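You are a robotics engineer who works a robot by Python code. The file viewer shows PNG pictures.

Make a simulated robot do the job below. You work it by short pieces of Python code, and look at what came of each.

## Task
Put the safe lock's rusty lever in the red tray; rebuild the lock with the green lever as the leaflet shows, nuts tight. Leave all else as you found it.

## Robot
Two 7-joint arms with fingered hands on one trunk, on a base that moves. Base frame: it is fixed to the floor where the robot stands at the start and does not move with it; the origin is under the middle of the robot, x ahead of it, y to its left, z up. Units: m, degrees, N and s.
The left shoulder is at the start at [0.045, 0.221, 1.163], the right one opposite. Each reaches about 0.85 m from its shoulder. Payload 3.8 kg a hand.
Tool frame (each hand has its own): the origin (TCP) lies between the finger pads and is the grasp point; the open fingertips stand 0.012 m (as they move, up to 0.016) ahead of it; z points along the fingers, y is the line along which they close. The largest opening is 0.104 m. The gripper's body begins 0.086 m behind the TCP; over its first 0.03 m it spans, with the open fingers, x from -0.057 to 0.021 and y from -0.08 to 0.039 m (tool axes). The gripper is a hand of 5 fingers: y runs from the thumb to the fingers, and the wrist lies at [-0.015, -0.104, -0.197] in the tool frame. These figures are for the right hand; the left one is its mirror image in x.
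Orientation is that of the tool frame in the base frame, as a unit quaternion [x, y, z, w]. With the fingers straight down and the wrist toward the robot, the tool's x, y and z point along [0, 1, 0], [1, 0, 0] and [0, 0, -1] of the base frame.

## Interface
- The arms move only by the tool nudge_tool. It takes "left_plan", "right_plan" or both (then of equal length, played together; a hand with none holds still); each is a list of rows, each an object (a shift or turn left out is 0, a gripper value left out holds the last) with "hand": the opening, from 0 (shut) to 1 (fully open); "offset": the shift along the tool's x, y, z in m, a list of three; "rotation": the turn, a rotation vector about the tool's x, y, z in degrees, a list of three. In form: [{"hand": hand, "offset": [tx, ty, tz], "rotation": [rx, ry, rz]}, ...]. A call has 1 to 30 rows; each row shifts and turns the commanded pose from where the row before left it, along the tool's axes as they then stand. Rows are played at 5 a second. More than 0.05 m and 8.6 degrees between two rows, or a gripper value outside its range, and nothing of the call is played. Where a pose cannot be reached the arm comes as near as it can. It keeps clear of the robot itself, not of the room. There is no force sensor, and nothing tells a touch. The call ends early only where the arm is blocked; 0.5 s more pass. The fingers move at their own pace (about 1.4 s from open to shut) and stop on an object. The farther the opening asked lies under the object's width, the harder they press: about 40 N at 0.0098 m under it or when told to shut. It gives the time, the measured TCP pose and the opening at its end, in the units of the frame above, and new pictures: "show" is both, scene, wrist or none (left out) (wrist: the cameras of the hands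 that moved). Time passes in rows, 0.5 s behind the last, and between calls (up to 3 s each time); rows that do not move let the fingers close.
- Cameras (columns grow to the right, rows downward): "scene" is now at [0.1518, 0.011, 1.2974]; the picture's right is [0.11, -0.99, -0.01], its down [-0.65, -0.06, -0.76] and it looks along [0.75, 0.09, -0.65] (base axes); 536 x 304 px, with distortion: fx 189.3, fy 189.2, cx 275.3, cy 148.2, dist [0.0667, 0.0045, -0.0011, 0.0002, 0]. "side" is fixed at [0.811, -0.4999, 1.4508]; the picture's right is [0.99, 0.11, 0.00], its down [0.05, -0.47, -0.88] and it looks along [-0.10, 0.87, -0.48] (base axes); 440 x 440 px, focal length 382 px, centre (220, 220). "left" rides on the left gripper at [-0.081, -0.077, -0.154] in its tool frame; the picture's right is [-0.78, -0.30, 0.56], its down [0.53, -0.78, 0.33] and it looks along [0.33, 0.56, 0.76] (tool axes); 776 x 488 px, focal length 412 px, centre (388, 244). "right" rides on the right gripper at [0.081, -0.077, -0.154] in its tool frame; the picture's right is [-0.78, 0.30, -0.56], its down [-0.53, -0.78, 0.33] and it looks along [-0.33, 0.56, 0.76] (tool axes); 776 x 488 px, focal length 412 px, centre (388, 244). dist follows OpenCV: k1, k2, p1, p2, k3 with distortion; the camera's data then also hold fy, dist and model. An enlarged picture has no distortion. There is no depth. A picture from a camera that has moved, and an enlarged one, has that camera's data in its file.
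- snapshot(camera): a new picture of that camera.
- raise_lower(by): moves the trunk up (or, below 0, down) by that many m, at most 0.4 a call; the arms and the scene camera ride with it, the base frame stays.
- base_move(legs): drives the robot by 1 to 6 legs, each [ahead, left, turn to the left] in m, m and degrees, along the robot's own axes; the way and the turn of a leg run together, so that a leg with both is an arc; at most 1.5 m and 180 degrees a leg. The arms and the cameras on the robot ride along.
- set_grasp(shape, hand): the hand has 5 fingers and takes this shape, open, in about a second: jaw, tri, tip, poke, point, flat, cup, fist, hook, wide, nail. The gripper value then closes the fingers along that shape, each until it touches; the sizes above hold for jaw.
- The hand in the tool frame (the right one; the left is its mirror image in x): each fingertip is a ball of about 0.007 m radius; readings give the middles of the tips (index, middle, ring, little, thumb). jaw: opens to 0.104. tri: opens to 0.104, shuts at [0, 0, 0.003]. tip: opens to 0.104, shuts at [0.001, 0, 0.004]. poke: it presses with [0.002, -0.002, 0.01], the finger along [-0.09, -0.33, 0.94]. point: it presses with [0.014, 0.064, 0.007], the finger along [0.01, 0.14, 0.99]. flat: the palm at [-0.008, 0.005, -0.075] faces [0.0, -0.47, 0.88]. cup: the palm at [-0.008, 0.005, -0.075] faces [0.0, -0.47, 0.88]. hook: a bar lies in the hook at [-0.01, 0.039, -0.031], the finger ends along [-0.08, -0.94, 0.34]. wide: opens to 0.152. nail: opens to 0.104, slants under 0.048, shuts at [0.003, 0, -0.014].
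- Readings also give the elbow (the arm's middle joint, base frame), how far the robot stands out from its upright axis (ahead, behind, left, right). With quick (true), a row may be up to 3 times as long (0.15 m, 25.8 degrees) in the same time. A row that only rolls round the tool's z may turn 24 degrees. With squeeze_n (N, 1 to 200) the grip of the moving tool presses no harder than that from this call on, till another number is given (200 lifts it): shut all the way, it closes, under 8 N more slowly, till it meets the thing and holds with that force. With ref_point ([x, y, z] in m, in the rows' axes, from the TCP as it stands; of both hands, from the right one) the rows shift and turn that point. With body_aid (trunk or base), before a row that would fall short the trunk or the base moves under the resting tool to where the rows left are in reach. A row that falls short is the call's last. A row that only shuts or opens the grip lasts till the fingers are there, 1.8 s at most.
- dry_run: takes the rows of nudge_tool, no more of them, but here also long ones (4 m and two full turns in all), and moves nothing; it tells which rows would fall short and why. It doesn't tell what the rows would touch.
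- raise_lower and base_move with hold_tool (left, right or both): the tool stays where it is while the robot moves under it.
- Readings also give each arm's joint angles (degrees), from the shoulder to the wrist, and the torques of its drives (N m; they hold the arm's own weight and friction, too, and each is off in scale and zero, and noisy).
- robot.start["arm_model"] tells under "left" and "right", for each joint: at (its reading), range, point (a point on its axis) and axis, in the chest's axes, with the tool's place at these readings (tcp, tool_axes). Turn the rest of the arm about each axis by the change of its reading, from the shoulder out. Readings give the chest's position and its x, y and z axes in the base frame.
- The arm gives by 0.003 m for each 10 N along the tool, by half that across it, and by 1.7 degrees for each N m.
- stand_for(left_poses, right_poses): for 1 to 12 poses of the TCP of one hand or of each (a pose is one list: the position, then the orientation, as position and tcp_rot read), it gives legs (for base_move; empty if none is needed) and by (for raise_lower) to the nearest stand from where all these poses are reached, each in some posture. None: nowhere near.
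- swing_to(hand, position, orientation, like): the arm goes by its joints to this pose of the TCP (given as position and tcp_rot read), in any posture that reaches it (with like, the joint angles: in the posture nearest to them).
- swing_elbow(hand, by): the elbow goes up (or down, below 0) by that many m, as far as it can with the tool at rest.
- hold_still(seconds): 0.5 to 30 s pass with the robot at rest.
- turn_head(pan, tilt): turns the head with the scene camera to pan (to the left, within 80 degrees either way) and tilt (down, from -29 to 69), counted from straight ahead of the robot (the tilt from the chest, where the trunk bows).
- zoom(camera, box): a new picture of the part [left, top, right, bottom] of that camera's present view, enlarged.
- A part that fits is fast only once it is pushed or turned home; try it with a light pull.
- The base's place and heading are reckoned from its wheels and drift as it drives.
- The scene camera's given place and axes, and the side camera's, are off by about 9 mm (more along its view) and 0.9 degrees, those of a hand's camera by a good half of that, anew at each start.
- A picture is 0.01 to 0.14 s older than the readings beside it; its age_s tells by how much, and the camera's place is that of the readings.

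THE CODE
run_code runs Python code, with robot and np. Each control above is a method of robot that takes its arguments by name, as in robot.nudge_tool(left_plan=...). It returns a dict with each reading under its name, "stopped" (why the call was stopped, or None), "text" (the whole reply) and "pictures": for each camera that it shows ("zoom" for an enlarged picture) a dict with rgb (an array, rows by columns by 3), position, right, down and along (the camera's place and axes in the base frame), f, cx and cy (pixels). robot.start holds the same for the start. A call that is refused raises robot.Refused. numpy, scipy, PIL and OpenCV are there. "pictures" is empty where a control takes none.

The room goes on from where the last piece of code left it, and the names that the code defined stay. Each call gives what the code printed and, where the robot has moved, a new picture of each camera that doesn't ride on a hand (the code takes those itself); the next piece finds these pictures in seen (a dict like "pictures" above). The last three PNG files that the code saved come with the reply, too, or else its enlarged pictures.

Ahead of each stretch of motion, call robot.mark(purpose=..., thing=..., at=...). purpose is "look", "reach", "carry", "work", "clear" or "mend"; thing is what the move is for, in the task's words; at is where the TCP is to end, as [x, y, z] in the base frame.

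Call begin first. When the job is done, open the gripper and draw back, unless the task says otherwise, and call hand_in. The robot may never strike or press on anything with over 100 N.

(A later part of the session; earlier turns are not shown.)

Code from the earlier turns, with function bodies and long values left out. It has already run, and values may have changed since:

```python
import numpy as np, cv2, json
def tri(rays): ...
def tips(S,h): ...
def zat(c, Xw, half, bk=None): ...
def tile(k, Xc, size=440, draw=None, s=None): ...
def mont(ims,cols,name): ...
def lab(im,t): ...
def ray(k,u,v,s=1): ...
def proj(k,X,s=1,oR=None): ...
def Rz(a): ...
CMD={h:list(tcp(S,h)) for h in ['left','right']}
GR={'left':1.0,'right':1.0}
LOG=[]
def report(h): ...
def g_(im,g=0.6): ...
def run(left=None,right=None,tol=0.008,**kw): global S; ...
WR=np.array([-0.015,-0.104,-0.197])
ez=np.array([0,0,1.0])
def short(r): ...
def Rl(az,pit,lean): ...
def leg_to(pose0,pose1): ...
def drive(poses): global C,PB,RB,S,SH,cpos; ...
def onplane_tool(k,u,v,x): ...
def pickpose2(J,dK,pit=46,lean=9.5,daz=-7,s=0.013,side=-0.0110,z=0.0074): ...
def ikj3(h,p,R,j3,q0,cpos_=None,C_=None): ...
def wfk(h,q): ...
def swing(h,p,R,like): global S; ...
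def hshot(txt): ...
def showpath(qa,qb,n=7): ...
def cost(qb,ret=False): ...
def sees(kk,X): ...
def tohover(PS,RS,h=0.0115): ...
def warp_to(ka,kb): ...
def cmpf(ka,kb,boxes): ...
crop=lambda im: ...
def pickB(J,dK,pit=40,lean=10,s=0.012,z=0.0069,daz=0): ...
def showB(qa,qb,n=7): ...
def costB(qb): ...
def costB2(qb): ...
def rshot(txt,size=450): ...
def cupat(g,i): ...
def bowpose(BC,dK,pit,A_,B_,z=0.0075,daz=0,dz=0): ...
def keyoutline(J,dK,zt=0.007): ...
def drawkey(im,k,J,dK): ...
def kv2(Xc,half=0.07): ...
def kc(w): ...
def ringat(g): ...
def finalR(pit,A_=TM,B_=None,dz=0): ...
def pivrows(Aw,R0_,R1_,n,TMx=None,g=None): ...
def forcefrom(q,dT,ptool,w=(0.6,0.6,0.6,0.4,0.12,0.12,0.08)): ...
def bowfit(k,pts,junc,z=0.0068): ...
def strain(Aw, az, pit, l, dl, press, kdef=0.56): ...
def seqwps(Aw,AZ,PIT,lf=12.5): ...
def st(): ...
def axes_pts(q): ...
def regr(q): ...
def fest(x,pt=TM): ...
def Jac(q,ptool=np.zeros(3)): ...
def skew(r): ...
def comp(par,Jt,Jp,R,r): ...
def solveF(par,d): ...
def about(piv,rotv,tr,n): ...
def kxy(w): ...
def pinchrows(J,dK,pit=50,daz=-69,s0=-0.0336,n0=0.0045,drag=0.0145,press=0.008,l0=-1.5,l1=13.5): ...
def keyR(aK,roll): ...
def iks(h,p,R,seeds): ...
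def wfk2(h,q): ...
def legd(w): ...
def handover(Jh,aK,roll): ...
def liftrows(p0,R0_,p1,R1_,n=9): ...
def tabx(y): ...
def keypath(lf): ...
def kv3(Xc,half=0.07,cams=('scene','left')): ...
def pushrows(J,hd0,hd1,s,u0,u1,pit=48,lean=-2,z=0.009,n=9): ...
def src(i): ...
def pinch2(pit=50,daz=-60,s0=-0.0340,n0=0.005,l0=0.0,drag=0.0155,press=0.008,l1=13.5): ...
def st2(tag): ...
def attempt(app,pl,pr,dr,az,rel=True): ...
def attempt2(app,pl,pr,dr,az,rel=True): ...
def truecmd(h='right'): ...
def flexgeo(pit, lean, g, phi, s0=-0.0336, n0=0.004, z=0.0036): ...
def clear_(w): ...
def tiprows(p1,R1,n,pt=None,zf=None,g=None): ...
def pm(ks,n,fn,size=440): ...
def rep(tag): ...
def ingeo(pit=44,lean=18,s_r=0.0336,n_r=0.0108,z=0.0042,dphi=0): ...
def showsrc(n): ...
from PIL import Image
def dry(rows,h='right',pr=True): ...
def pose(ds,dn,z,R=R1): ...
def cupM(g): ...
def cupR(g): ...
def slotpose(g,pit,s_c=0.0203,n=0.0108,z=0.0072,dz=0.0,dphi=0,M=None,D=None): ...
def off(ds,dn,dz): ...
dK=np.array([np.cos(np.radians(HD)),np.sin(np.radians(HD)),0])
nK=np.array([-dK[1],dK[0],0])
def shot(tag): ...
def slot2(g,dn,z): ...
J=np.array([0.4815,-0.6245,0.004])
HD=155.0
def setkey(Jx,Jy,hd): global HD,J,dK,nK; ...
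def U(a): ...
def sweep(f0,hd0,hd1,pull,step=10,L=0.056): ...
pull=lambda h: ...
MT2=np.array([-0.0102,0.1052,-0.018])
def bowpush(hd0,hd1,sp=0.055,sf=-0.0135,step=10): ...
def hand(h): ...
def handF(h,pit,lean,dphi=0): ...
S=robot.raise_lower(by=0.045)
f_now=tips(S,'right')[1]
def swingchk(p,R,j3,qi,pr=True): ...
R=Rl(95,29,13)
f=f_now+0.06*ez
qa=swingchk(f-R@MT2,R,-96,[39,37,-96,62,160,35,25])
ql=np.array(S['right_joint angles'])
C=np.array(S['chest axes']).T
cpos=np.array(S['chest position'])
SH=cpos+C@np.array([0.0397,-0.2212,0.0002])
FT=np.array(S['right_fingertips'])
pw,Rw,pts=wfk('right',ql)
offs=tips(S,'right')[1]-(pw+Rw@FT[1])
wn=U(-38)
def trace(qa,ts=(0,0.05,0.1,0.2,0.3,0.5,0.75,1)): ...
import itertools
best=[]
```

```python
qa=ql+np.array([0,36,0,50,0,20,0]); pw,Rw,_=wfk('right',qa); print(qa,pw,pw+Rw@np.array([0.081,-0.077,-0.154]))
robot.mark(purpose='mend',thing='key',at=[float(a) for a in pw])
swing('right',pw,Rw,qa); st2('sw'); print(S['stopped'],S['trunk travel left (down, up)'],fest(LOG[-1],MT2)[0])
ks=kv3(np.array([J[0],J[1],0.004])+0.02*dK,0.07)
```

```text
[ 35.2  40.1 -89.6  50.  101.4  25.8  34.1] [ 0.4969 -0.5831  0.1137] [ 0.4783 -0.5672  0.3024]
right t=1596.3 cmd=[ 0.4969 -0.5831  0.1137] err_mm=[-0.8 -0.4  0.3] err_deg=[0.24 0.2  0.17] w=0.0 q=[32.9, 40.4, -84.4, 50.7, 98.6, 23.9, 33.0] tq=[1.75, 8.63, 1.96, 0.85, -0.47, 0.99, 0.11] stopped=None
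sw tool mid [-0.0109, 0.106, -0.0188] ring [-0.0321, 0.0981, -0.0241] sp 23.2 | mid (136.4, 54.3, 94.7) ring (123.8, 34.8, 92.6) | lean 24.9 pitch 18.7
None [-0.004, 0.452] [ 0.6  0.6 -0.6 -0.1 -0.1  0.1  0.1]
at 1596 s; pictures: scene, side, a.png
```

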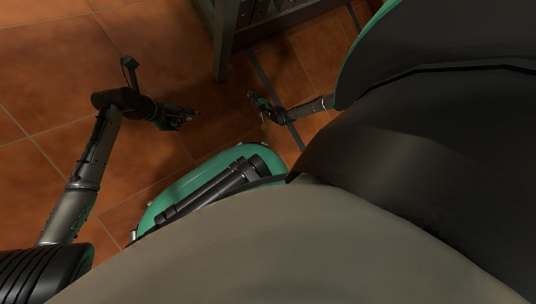

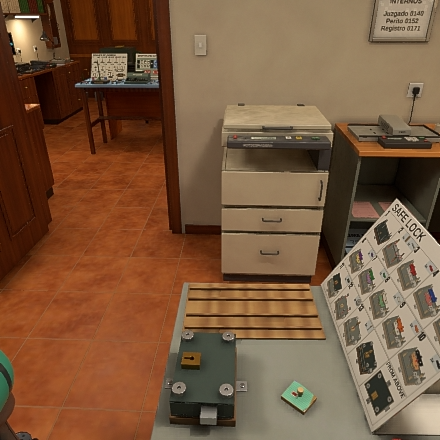

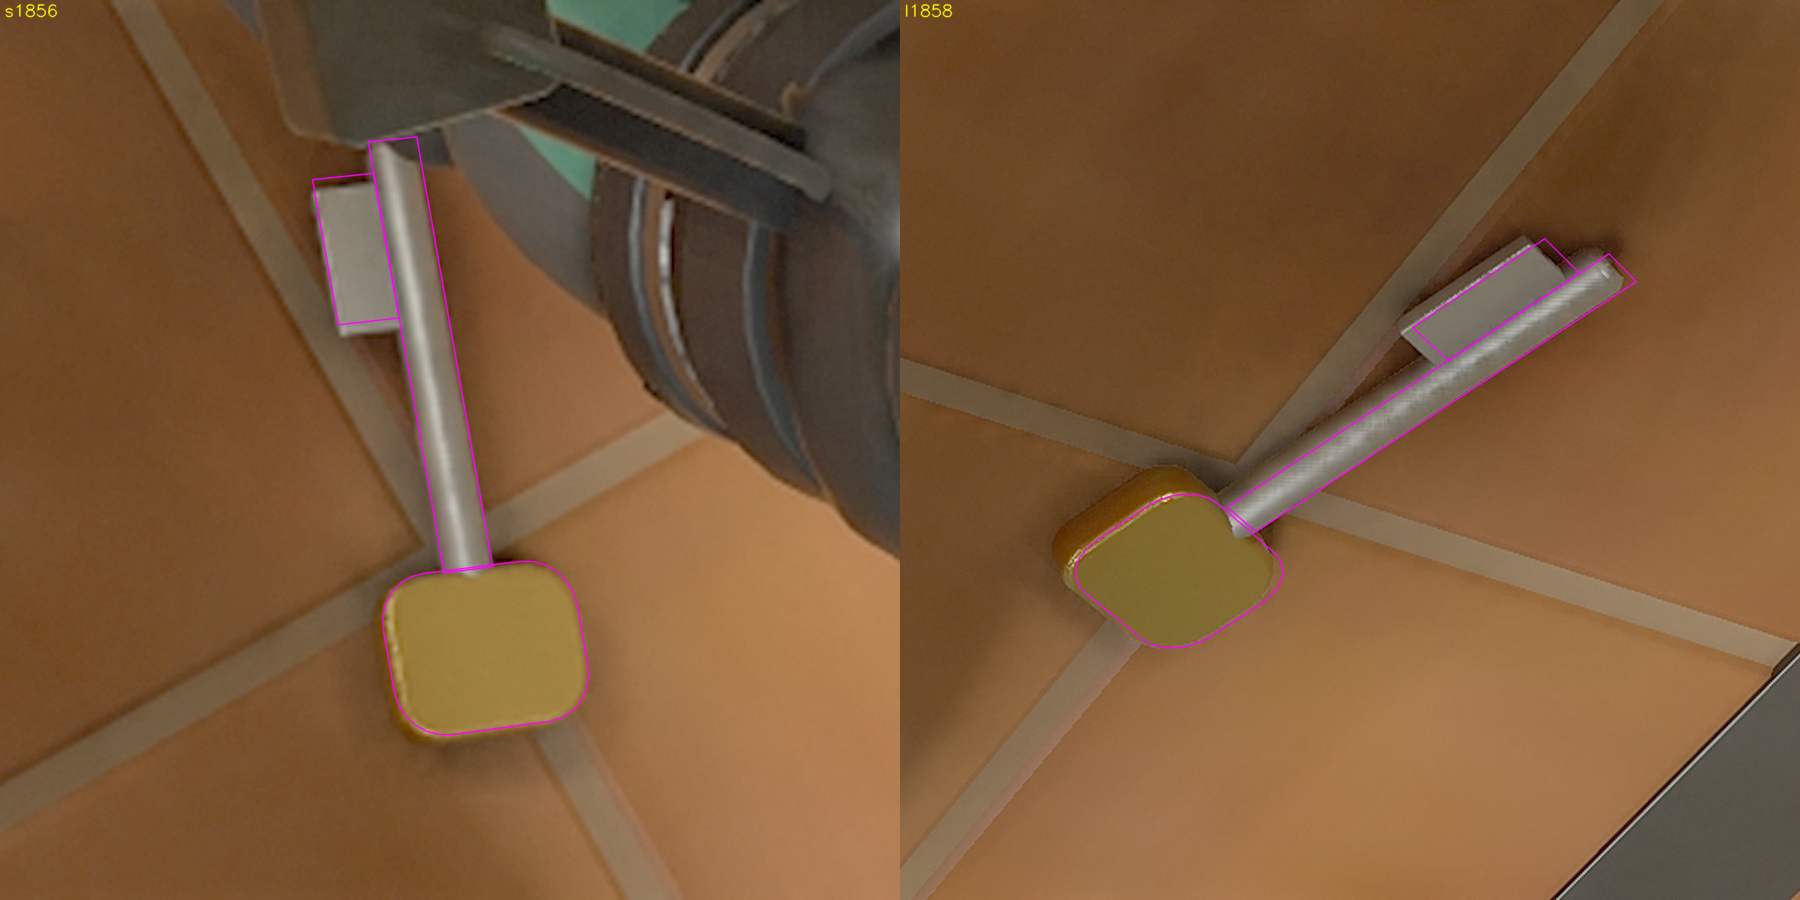

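```python
setkey(*(J-0.0009*dK)[:2],-17.6)
kk=zat('scene',np.array([0.42,-0.70,0.0]),0.25); im=np.ascontiguousarray(g_(tile(kk,None,900),0.5)); lab(im,kk)
for x in np.arange(0.2,0.71,0.05):
    for y in np.arange(-0.9,-0.49,0.05):
        u,v=proj(kk,np.array([x,y,0]))[:2]
        if 0<u<900 and 0<v<900: cv2.circle(im,(int(u),int(v)),2,(0,255,255),-1); cv2.putText(im,'%.2f,%.2f'%(x,y),(int(u)+3,int(v)),0,0.35,(255,255,0),1)
Image.fromarray(im.astype(np.uint8)).save('a.png')
LIM=np.array(robot.start['arm_model']['right']['range'])
ql=np.array(S['right_joint angles']); FT=np.array(S['right_fingertips']); offs=np.zeros(3)
Rh=handF(HD,49,18.5,-2); sh=np.array([0.008,0.04,0.004])
for j3 in (0,10):
  for z in (0.03,0.06):
    fh=J+0.0325*dK+0.014*nK; fh[2]=z; ph=fh-Rh@MT2
    qa,e=ikj3('right',ph+sh,Rh,j3,np.array([15,8,j3,45,55,-15,40.])); print(j3,z,np.round(qa),bool(((qa>LIM[:,0]+5)&(qa<LIM[:,1]-5)).all()))
    for t in (0.2,0.4,0.6,0.8,1):
        pw,Rw,_=wfk('right',ql+(qa-ql)*t); w=pw+Rw@WR; print('    ',t,np.round(pw+Rw@MT2,3),np.round(w,3),int((w-np.array([0.36,-0.568,0]))@wn*1000),np.round(pw+Rw@np.array([0.081,-0.077,-0.154]),3))
```

```text
0 0.03 [  8.   9.   0.  49.  72. -14.  41.] True
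     0.2 [ 0.593 -0.595  0.083] [ 0.425 -0.599  0.301] 70 [ 0.508 -0.53   0.304]
     0.4 [ 0.596 -0.569  0.074] [ 0.437 -0.572  0.299] 63 [ 0.531 -0.517  0.305]
     0.6 [ 0.582 -0.568  0.063] [ 0.438 -0.565  0.298] 60 [ 0.54  -0.528  0.301]
     0.8 [ 0.544 -0.586  0.049] [ 0.423 -0.576  0.296] 54 [ 0.53  -0.558  0.292]
     1 [ 0.476 -0.615  0.034] [ 0.386 -0.598  0.294] 38 [ 0.493 -0.601  0.278]
0 0.06 [  0.  11.   0.  63.  51. -17.  65.] True
     0.2 [ 0.576 -0.567  0.083] [ 0.413 -0.588  0.303] 53 [ 0.496 -0.518  0.309]
     0.4 [ 0.574 -0.523  0.079] [ 0.42  -0.553  0.306] 38 [ 0.513 -0.497  0.315]
     0.6 [ 0.565 -0.518  0.077] [ 0.423 -0.544  0.311] 34 [ 0.525 -0.505  0.318]
     0.8 [ 0.537 -0.551  0.07 ] [ 0.415 -0.56   0.317] 38 [ 0.521 -0.541  0.315]
     1 [ 0.476 -0.615  0.064] [ 0.386 -0.598  0.324] 38 [ 0.493 -0.601  0.308]
10 0.03 [  8.   5.  10.  49.  67. -18.  36.] True
     0.2 [ 0.604 -0.584  0.086] [ 0.433 -0.592  0.301] 72 [ 0.516 -0.522  0.306]
     0.4 [ 0.616 -0.556  0.08 ] [ 0.452 -0.562  0.301] 68 [ 0.545 -0.506  0.309]
     0.6 [ 0.604 -0.558  0.069] [ 0.455 -0.558  0.301] 68 [ 0.556 -0.519  0.306]
     0.8 [ 0.56  -0.583  0.053] [ 0.435 -0.573  0.298] 61 [ 0.542 -0.555  0.295]
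     1 [ 0.476 -0.615  0.034] [ 0.386 -0.598  0.294] 38 [ 0.493 -0.601  0.278]
10 0.06 [  1.   4.  10.  63.  51. -21.  54.] True
     0.2 [ 0.587 -0.553  0.085] [ 0.421 -0.577  0.303] 53 [ 0.504 -0.506  0.31 ]
     0.4 [ 0.595 -0.504  0.085] [ 0.436 -0.537  0.308] 40 [ 0.528 -0.48   0.32 ]
     0.6 [ 0.591 -0.503  0.084] [ 0.442 -0.53   0.314] 41 [ 0.543 -0.491  0.324]
     0.8 [ 0.558 -0.545  0.075] [ 0.429 -0.553  0.319] 45 [ 0.536 -0.534  0.319]
     1 [ 0.476 -0.615  0.064] [ 0.386 -0.598  0.324] 38 [ 0.493 -0.601  0.308]
at 1596 s; pictures: a.png
```

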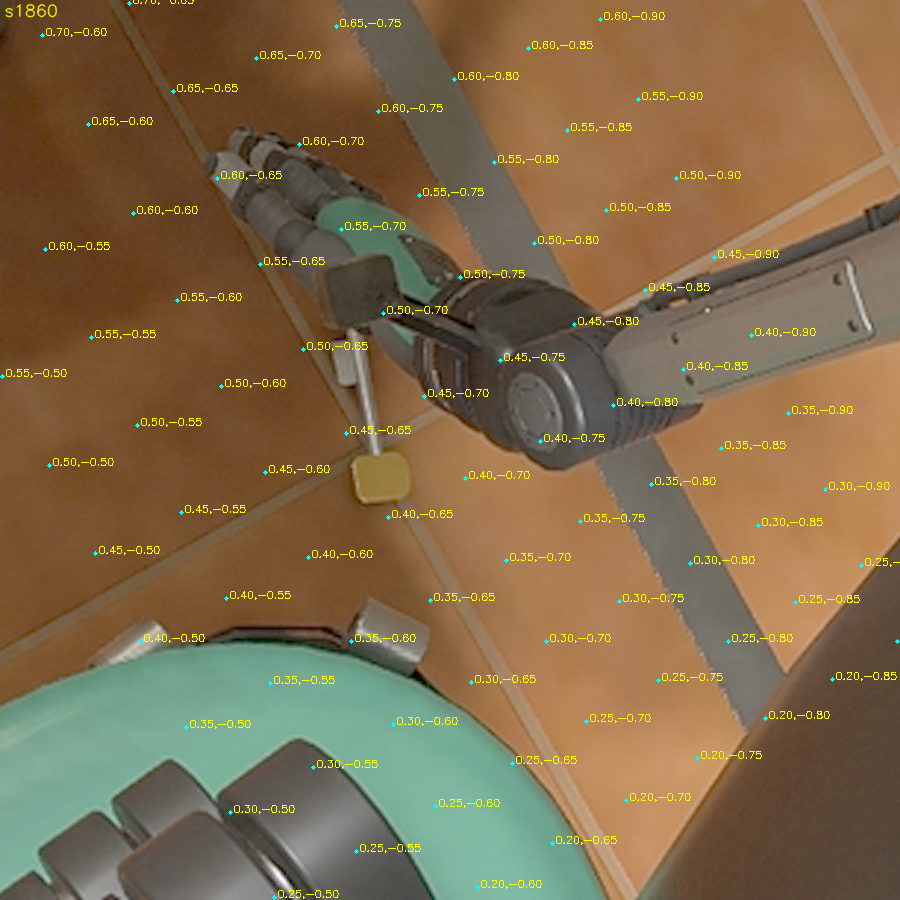

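```python
Rh=handF(HD,49,18.0,-2); fh=J+0.0325*dK+0.014*nK; fh[2]=0.026; ph=fh-Rh@MT2
robot.mark(purpose='mend',thing='key',at=[float(a) for a in ph])
S=robot.raise_lower(by=-0.01); print(S['stopped'],S['trunk travel left (down, up)'],S['chest position'])
bx,by,bh=S['robot x, y, heading']
drive([[bx-0.012,by-0.03,bh]]); print(SH)
ql=np.array(S['right_joint angles'])
qa,e=ikj3('right',ph,Rh,10,np.array([8,5,10,49,67,-18,36.])); print(np.round(qa),e)
assert ((qa>LIM[:,0]+5)&(qa<LIM[:,1]-5)).all() and e<0.01
bx,by,bh=S['robot x, y, heading']; W0=np.array([0.36,-0.568,0])+np.array([SH[0]-0.3375,SH[1]+0.5177,0])
ok=True
for t in (0.2,0.4,0.6,0.8,1):
    pw,Rw,_=wfk('right',ql+(qa-ql)*t); w=pw+Rw@WR; print('    ',t,np.round(pw+Rw@MT2,3),int((w-W0)@wn*1000)); ok&=(pw+Rw@MT2)[2]>0.024 and (w-W0)@wn>0.036
fl=fh.copy(); fl[2]=0.007; print('reach',np.linalg.norm(fl-Rh@MT2+Rh@WR-SH))
assert ok
swing('right',ph,Rh,qa); st2('hov5'); print(S['stopped'])
ks=kv3(np.array([J[0],J[1],0.004])+0.02*dK,0.06)
```

```text
None [0.0, 0.456] [0.2763, -0.3022, 0.8901]
[[-0.0157, -0.0282, 0.0]] None [0.1435, -0.3472, 7.3] [0.501, 0.39, 0.347, 0.436] 1598.3
[ 0.3267 -0.548   0.87  ]
[ 10.   6.  10.  47.  69. -18.  35.] 3.1880926803844455e-13
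     0.2 [ 0.572 -0.68   0.081] 84
     0.4 [ 0.563 -0.68   0.068] 83
     0.6 [ 0.541 -0.678  0.054] 78
     0.8 [ 0.509 -0.67   0.039] 67
     1 [ 0.468 -0.655  0.026] 48
reach 0.6116495265411048
right t=1600.3 cmd=[ 0.4711 -0.572   0.0934] err_mm=[-0.7  1.6 -0.3] err_deg=[ 0.18  0.1  -0.1 ] w=0.0 q=[9.9, 5.3, 10.9, 47.6, 67.5, -19.0, 35.3] tq=[-0.78, 3.77, 2.08, 3.63, -0.13, 0.44, 0.03] stopped=None
hov5 tool mid [-0.0109, 0.106, -0.0188] ring [-0.0321, 0.0981, -0.0241] sp 23.2 | mid (30.6, 14.2, 25.1) ring (7.6, 12.3, 27.6) | lean 17.9 pitch 49.2
None
at 1600 s; pictures: scene, side, a.png
```

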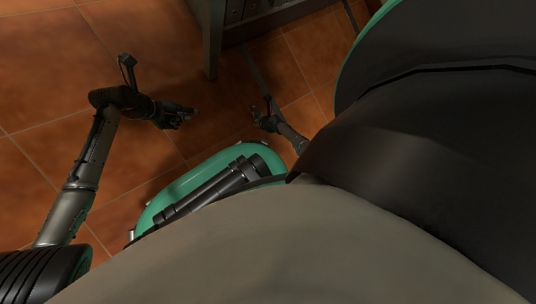

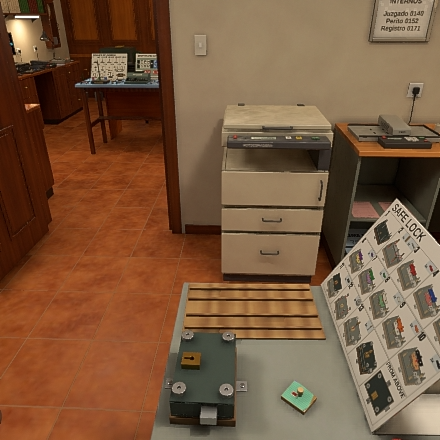

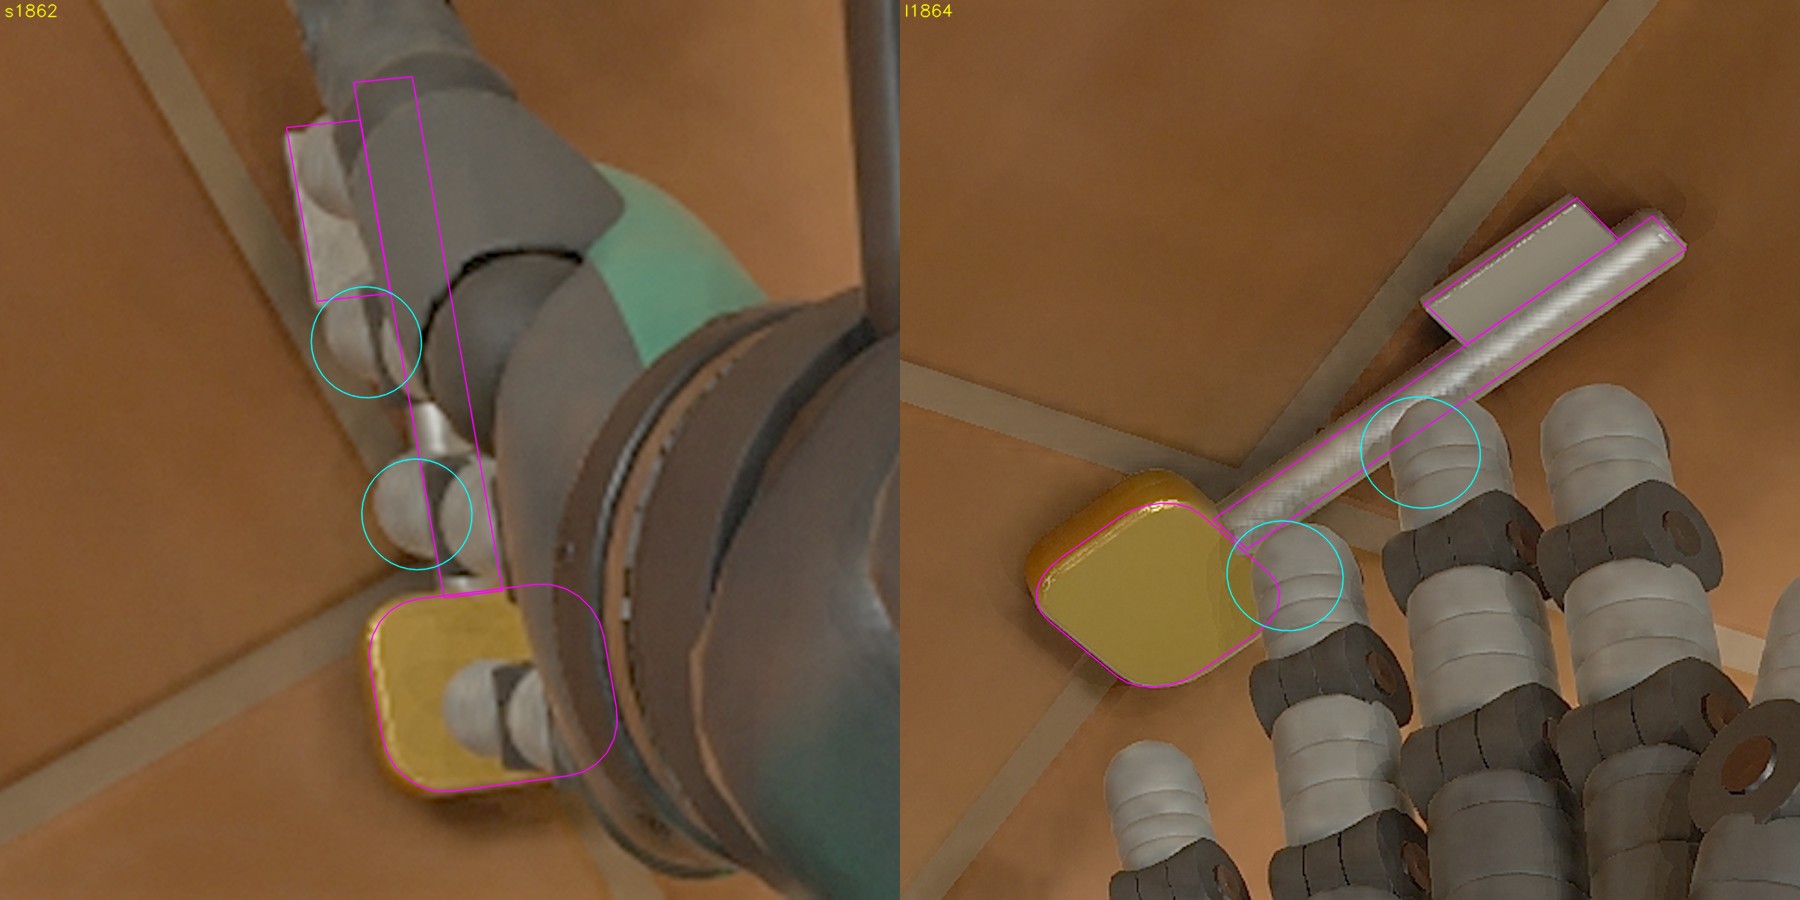

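```python
m_,e1=tri([ray('s1862',378,329),ray('l1864',1446-900,452)]); r_,e2=tri([ray('s1862',428,505),ray('l1864',1305-900,577)])
print(kc(m_),e1,kc(r_),e2)
p0,R0_=CMD['right']; print(R0_.T@(m_-p0),R0_.T@(r_-p0),kc(p0+R0_@MT2))
```

```text
(32.5, 12.1, 25.2) [0.00048063372463401946, 0.00048063372463390817] (8.9, 10.3, 27.6) [0.0004192686518781681, 0.00041926865187817604]
[-0.0107  0.1069 -0.019 ] [-0.0324  0.0987 -0.0242] (32.5, 14.0, 26.0)
at 1600 s; pictures: none, as the robot has not moved
```

```python
MT3=np.array([-0.0107,0.1069,-0.019]); RT3=np.array([-0.0324,0.0987,-0.0242])
p0,R0_=CMD['right']; RG=Rz(-4.4)@R0_
def gp(s,n,z,R=None):
    R=RG if R is None else R; f=J+s*dK+n*nK; f[2]=z; return (f-R@MT3,R,None)
rows=[gp(0.0324,0.0127,0.021,Rz(-2.5)@R0_),gp(0.0322,0.013,0.015),gp(0.0322,0.013,0.0105),gp(0.0322,0.0125,0.0086),gp(0.0324,0.0112,0.0081),gp(0.0325,0.0100,0.008)]
print(kc(rows[-1][0]+RG@RT3),short(dry(rows,pr=False)))
robot.mark(purpose='mend',thing='key',at=[float(a) for a in rows[-1][0]])
run(right=rows); T=st2('in7'); print(fest(LOG[-1],MT3))
ks=kv3(np.array([J[0],J[1],0.004])+0.02*dK,0.06)
```

```text
(8.9, 10.0, 10.4) OK
right t=1602.1 cmd=[ 0.477  -0.5745  0.0762] err_mm=[ 0.2 -0.5 -0.6] err_deg=[-0.2   0.29 -0.15] w=0.0 q=[16.0, 4.4, 13.7, 36.9, 78.5, -16.3, 23.5] tq=[0.28, 2.91, 2.42, 2.47, 0.07, 0.35, -0.02] stopped=None
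in7 tool mid [-0.0111, 0.1064, -0.0196] ring [-0.0321, 0.0981, -0.0241] sp 23.0 | mid (31.8, 9.1, 8.4) ring (8.9, 9.8, 10.7) | lean 17.8 pitch 48.7
(array([ 0.3, -0.3,  0.4, -0.5,  0.1,  0.3, -0.1]), array([-1.1,  1.1,  4. ]), array([-0. , -3.7, -2.2]), array([ 0.02, -0.75,  0.22, -0.37,  0.16,  0.08, -0.09]))
at 1602 s; pictures: scene, side, a.png
```

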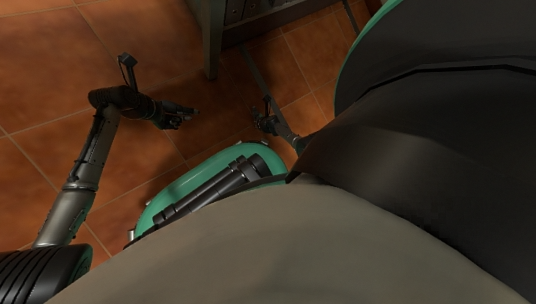

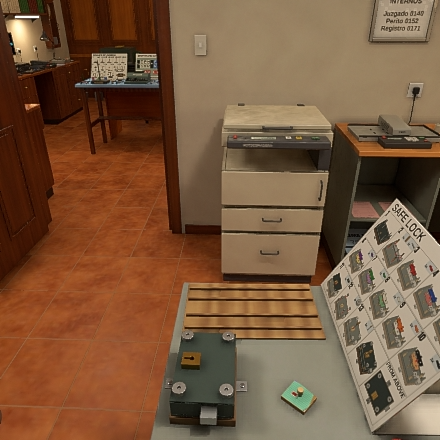

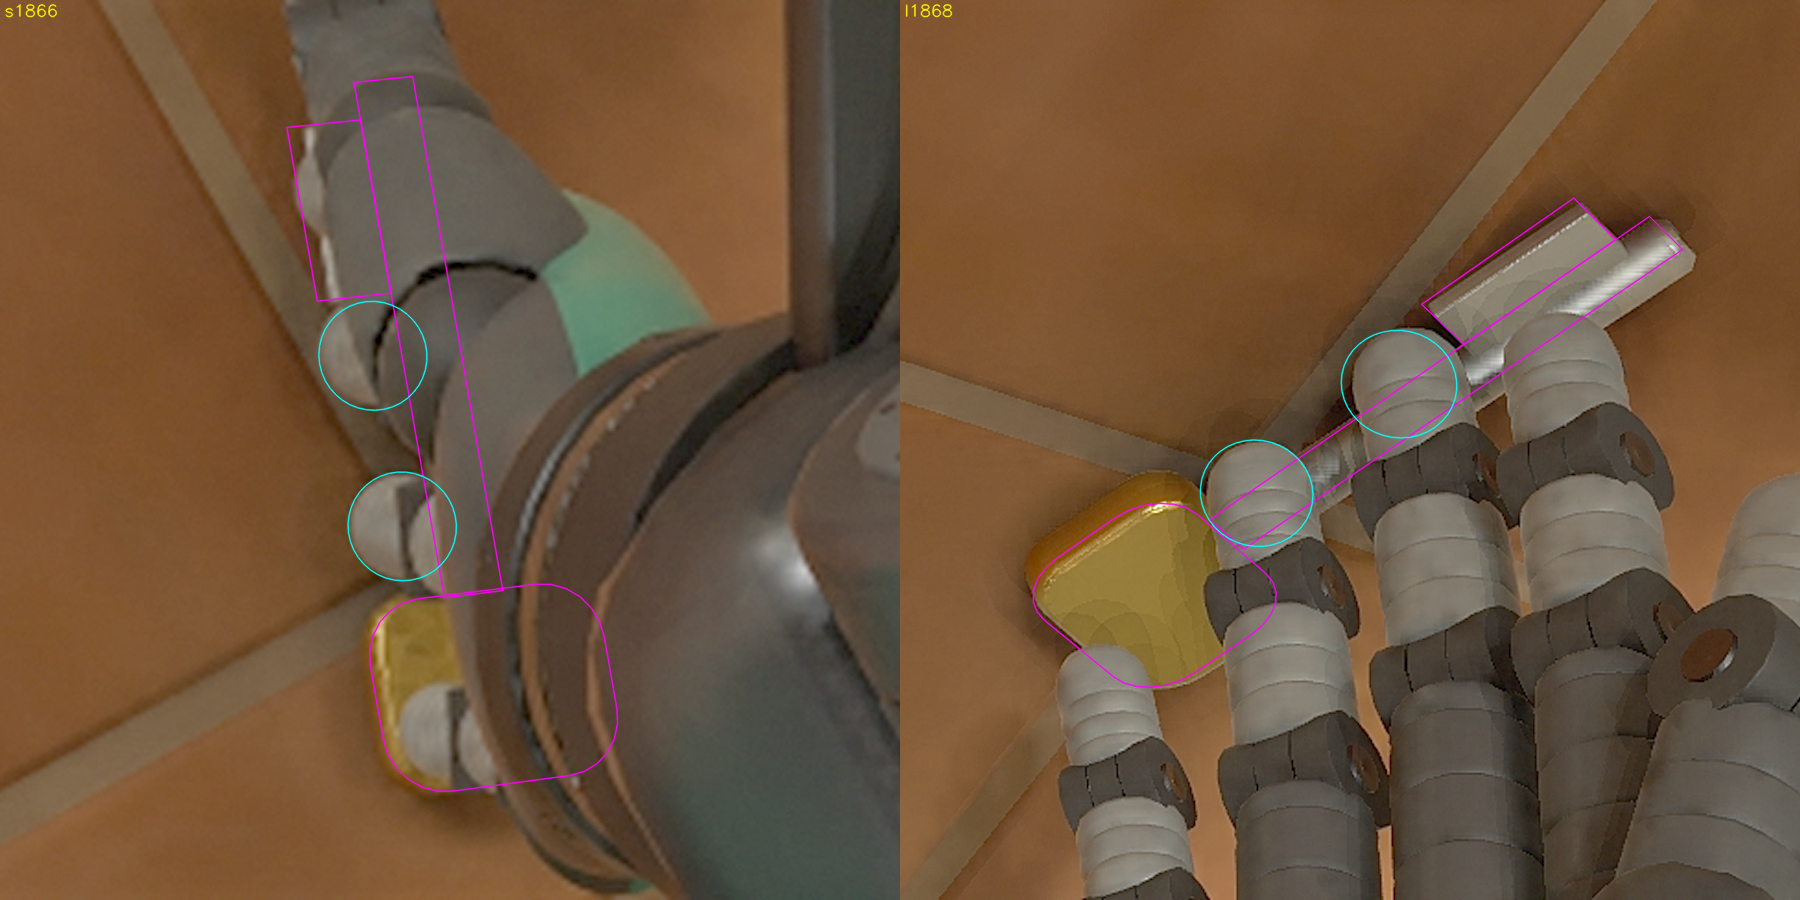

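```python
p0,R0_=CMD['right']; piv=p0+R0_@MT3; azh=np.degrees(np.arctan2(R0_[1,0],R0_[0,0]))+90; u=U(azh)
rows=about(piv,-u*np.radians(2.2),-0.0007*ez-0.0003*nK,1); print(np.degrees(np.arcsin(rows[0][1][2,0])))
run(right=rows); T=st2('low2'); print(fest(LOG[-1],MT3)[1])
assert np.linalg.norm(LOG[-1][4])<1.6
S=robot.set_grasp(shape='cup',hand='right'); GR['right']=1.0
report('right'); T=st2('cup2'); print(fest(LOG[-1],MT3)[1])
ks=kv3(np.array([J[0],J[1],0.004])+0.02*dK-0.004*nK,0.06)
```

```text
20.2
right t=1602.9 cmd=[ 0.4743 -0.5742  0.075 ] err_mm=[-0.7  0.3 -0.6] err_deg=[-0.2   0.19  0.04] w=0.0 q=[17.2, 2.6, 19.6, 33.6, 89.0, -17.3, 6.4] tq=[-0.69, 2.41, 1.75, 1.69, 0.08, -0.07, 0.06] stopped=None
low2 tool mid [-0.0099, 0.1058, -0.0191] ring [-0.0321, 0.0981, -0.0241] sp 24.0 | mid (32.0, 10.1, 8.1) ring (8.0, 10.0, 9.0) | lean 20.1 pitch 48.7
[ 0.5 -0.2  2. ]
right t=1603.8 cmd=[ 0.4743 -0.5742  0.075 ] err_mm=[-1.1  0.8 -0.8] err_deg=[0.04 0.33 0.03] w=0.0599 q=[17.2, 2.6, 19.5, 33.6, 88.9, -17.3, 6.6] tq=[-0.39, 3.82, 1.89, 2.29, -0.16, 0.08, 0.11] stopped=None
cup2 tool mid [-0.0114, 0.1089, -0.0223] ring [-0.0363, 0.1015, -0.0284] sp 26.7 | mid (30.2, 6.2, 6.9) ring (3.5, 4.8, 7.4) | lean 19.9 pitch 49.0
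[-0.5  0.9  3.9]
at 1604 s; pictures: scene, side, a.png
```

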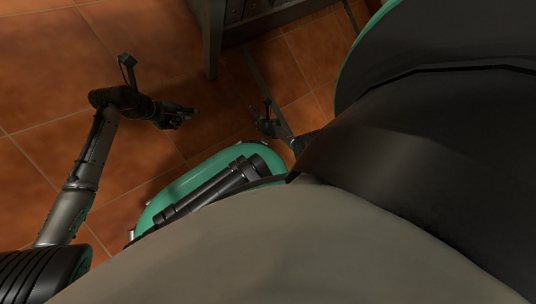

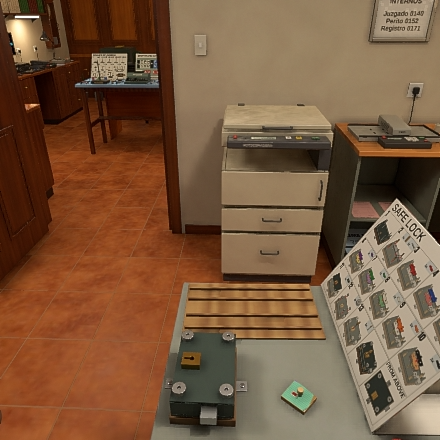

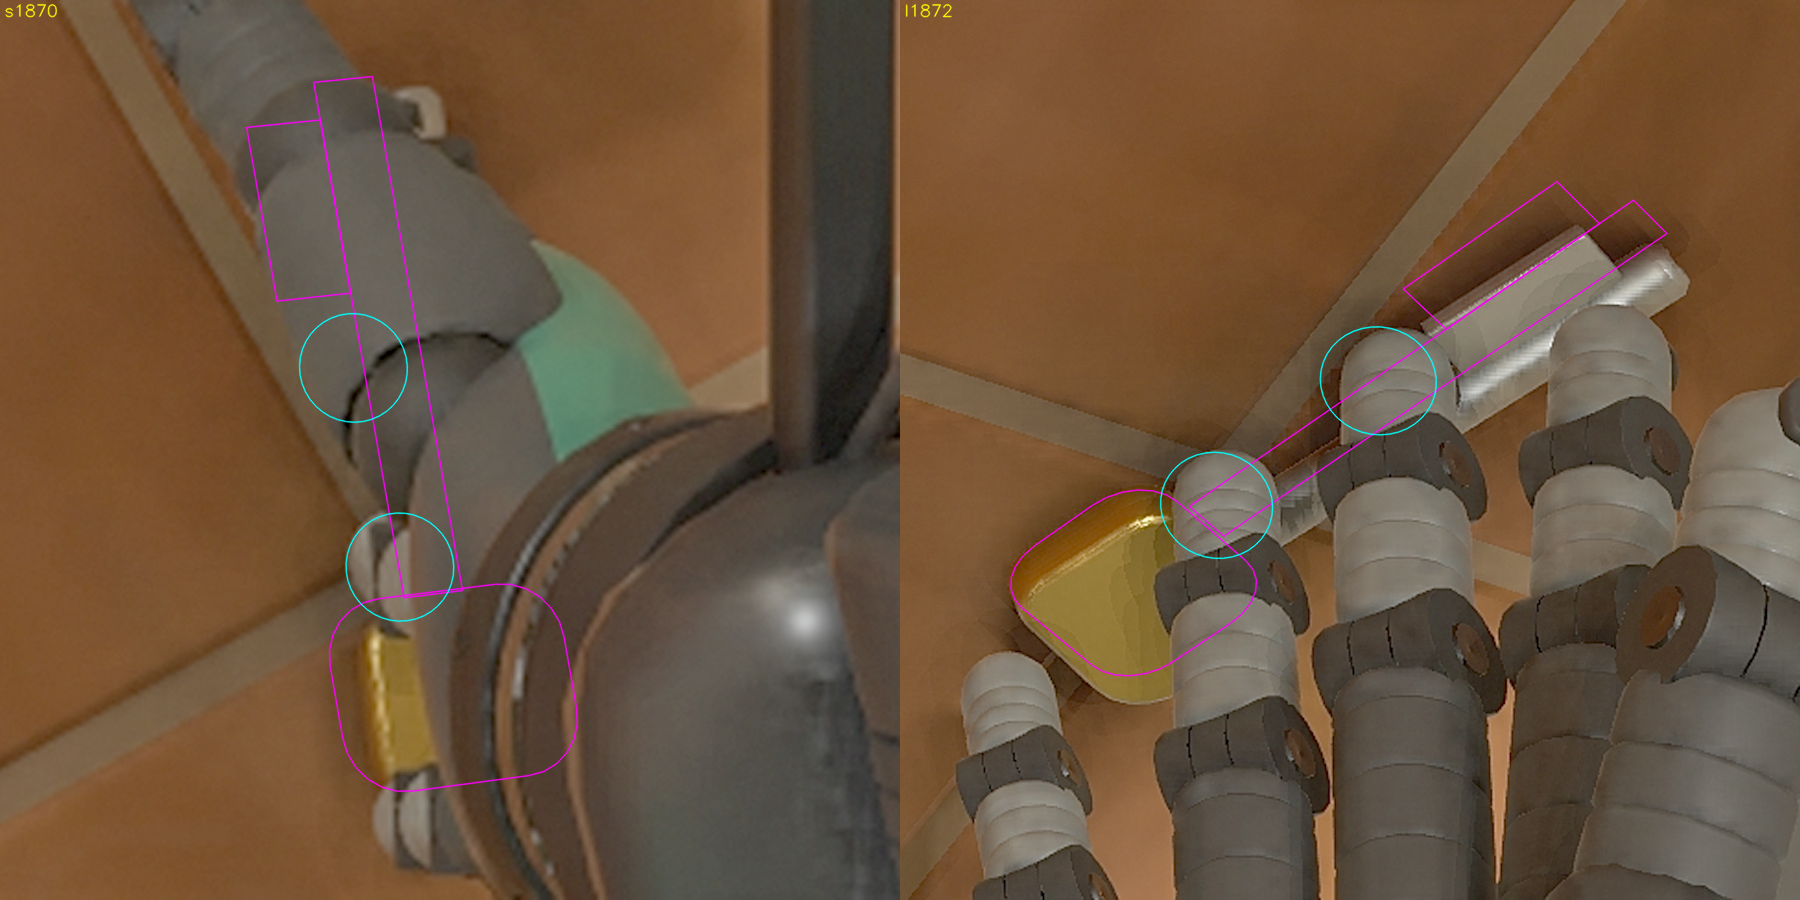

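```python
setkey(*(J-0.0025*dK-0.0058*nK)[:2],-18.5)
pI,RI=[x.copy() for x in CMD['right']]
Xc=np.array([J[0],J[1],0.014])+0.02*dK
robot.mark(purpose='mend',thing='key',at=[float(a) for a in pI+0.015*ez])
ims=[shot('floor')]
run(right=[(pI+ez*d,RI,None) for d in (0.002,0.008,0.015)]); st2('lift'); ims.append(shot('t=%.1f'%S['time']))
mont(ims,2,'a.png')
```

```text
right t=1604.9 cmd=[ 0.4743 -0.5742  0.09  ] err_mm=[-1.1 -0.3 -1.2] err_deg=[0.04 0.33 0.03] w=0.0599 q=[10.9, 3.7, 13.0, 44.8, 76.7, -15.9, 26.8] tq=[-0.6, 3.48, 1.97, 3.5, -0.07, 0.12, 0.06] stopped=None
lift tool mid [-0.0088, 0.1082, -0.0213] ring [-0.0377, 0.098, -0.025] sp 30.9 | mid (35.2, 12.9, 22.2) ring (4.4, 14.4, 21.9) | lean 19.9 pitch 49.0
at 1605 s; pictures: scene, side, a.png
```

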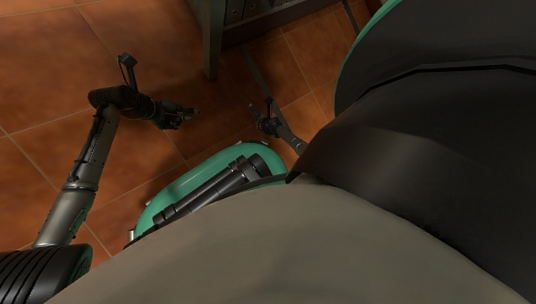

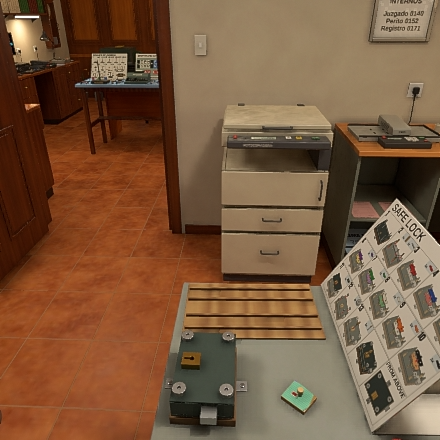

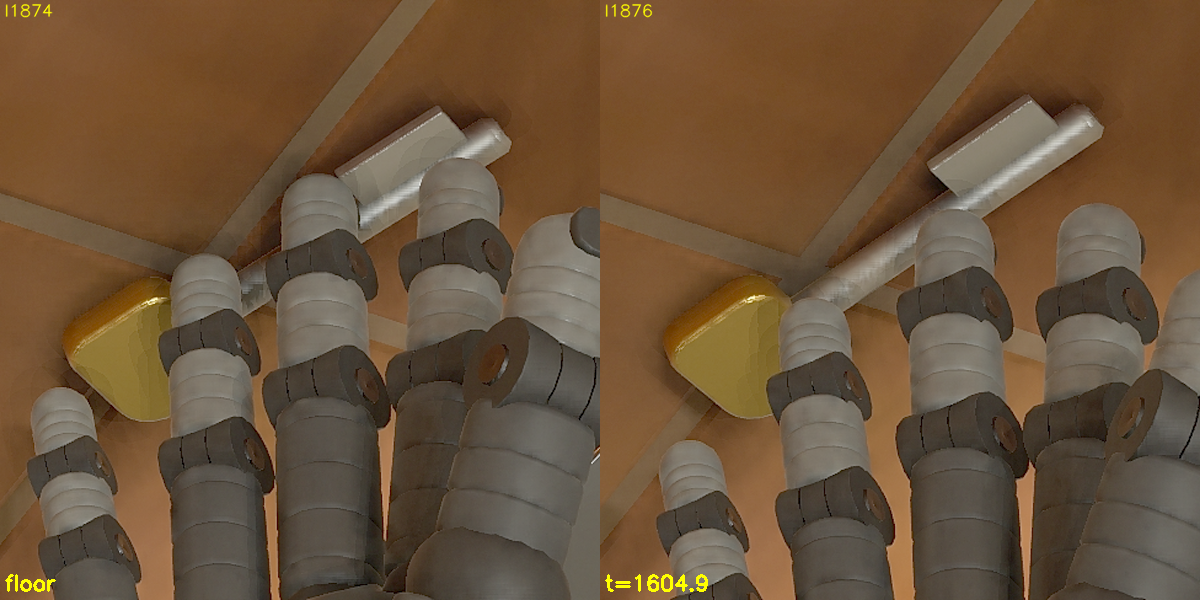

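```python
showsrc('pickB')
idx=[]
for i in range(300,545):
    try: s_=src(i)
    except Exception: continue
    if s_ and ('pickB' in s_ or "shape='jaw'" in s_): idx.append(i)
print(idx)
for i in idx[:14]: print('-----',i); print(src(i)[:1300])
```

```text
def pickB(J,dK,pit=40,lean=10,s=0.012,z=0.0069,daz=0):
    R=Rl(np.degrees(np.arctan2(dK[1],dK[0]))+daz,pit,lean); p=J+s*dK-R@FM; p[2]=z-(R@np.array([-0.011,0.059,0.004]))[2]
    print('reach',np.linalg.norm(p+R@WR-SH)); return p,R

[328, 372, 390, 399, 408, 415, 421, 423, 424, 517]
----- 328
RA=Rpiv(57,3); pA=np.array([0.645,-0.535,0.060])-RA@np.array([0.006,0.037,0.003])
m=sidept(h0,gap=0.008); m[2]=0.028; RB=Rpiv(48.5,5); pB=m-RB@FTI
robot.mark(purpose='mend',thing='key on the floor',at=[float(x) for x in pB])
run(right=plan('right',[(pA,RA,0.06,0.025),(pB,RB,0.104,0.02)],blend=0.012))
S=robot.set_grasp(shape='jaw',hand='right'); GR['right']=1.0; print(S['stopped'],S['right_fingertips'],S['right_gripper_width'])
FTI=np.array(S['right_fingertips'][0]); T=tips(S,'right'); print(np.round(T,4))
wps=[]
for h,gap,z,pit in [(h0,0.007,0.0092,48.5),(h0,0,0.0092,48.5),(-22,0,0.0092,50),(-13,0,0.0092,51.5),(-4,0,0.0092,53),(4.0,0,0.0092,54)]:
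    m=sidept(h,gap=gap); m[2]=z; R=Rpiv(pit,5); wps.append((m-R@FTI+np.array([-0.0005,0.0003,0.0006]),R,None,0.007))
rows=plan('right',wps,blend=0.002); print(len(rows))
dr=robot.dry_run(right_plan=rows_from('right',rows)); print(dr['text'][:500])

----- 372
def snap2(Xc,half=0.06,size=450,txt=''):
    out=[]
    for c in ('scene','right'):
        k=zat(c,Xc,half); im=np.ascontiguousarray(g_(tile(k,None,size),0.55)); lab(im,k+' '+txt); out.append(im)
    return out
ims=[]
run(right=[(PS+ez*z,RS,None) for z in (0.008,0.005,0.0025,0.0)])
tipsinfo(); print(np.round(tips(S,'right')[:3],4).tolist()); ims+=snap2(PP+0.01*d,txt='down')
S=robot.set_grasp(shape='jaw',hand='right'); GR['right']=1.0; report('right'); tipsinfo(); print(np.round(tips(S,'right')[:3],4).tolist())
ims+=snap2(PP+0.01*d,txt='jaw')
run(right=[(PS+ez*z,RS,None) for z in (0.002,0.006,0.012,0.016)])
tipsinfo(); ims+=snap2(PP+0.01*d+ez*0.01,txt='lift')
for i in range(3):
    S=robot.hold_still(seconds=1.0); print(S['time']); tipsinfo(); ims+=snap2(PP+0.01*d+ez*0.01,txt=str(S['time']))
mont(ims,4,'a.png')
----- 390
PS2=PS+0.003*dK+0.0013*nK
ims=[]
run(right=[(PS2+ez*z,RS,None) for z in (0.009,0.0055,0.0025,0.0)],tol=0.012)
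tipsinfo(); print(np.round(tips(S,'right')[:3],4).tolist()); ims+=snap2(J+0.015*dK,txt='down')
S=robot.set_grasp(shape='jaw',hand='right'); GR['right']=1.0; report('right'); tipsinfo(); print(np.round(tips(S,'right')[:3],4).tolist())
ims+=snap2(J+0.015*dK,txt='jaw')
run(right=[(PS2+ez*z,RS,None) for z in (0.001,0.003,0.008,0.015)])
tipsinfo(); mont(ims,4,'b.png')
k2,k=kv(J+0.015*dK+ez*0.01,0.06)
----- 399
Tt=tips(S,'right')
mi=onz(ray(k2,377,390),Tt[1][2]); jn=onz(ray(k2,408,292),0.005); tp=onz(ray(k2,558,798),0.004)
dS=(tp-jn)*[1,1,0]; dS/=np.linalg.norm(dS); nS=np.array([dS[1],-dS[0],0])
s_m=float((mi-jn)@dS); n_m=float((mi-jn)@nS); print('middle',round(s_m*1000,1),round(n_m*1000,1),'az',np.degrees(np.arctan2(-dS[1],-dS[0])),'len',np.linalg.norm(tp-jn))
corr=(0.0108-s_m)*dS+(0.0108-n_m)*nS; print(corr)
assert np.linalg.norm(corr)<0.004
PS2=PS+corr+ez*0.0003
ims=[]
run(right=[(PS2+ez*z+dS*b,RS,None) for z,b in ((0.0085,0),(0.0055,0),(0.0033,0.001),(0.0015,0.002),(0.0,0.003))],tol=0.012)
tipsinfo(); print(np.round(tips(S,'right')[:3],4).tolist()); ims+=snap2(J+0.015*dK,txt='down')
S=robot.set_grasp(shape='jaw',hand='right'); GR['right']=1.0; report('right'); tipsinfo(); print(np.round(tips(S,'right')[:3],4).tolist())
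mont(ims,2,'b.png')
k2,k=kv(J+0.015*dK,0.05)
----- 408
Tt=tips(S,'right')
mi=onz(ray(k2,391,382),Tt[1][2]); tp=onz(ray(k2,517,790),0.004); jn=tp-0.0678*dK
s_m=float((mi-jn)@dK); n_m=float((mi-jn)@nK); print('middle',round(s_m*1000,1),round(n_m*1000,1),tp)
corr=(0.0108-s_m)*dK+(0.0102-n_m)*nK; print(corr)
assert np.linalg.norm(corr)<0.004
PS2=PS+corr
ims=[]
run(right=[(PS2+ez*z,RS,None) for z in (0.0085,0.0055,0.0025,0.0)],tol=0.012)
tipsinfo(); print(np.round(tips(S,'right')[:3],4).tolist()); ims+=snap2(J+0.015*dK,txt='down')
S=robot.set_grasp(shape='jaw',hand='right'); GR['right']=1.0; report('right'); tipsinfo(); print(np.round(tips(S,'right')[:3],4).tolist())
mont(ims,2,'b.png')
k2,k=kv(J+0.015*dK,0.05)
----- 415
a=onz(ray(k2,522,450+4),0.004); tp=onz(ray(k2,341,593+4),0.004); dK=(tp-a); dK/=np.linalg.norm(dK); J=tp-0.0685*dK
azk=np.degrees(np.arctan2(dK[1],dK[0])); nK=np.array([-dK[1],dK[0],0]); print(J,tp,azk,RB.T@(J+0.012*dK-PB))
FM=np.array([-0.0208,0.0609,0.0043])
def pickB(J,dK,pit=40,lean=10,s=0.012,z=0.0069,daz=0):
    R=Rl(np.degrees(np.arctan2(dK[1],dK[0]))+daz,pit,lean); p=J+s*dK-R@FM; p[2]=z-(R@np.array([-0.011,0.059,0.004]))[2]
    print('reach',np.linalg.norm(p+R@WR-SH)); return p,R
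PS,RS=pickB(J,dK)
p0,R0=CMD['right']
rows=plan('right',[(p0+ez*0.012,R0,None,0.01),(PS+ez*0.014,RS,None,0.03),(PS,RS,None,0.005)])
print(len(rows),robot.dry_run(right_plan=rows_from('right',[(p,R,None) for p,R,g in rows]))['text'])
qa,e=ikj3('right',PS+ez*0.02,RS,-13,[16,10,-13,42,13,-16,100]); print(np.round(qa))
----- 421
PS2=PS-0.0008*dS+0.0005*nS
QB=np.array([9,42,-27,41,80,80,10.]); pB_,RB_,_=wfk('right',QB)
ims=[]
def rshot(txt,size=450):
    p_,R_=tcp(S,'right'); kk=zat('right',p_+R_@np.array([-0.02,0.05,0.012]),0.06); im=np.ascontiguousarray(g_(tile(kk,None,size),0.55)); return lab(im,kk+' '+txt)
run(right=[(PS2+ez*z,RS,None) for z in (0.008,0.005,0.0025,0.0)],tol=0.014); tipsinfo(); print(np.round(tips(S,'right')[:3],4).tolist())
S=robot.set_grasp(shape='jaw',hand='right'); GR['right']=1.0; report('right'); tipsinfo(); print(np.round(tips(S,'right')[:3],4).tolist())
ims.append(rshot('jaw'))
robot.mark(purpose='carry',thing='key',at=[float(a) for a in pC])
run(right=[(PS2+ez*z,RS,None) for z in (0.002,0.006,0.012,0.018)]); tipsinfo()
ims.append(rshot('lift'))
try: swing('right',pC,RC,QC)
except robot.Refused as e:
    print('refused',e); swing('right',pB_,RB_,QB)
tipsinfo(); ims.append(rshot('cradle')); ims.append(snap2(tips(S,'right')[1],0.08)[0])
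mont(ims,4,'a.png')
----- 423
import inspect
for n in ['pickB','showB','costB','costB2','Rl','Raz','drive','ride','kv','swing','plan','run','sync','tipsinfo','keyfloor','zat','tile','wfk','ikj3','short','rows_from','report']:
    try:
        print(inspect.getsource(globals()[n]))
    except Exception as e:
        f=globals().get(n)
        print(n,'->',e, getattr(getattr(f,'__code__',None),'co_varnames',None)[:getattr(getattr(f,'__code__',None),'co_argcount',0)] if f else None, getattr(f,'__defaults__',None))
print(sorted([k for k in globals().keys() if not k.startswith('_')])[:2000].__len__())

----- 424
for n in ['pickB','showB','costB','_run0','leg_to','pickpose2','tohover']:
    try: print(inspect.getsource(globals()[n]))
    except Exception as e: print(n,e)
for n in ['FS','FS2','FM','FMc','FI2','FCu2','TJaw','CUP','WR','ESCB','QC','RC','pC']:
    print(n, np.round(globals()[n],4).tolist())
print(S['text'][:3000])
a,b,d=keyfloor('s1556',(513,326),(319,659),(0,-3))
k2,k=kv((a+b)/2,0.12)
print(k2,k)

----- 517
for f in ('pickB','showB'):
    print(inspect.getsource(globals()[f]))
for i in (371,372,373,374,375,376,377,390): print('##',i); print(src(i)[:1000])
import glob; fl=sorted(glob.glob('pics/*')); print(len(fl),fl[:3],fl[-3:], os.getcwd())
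at 1605 s; pictures: none, as the robot has not moved
```

```python
ks=kv3(np.array([J[0],J[1],0.004])+0.02*dK,0.06)
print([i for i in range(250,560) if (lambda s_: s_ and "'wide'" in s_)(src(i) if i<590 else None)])
```

```text
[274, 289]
at 1605 s; pictures: a.png
```

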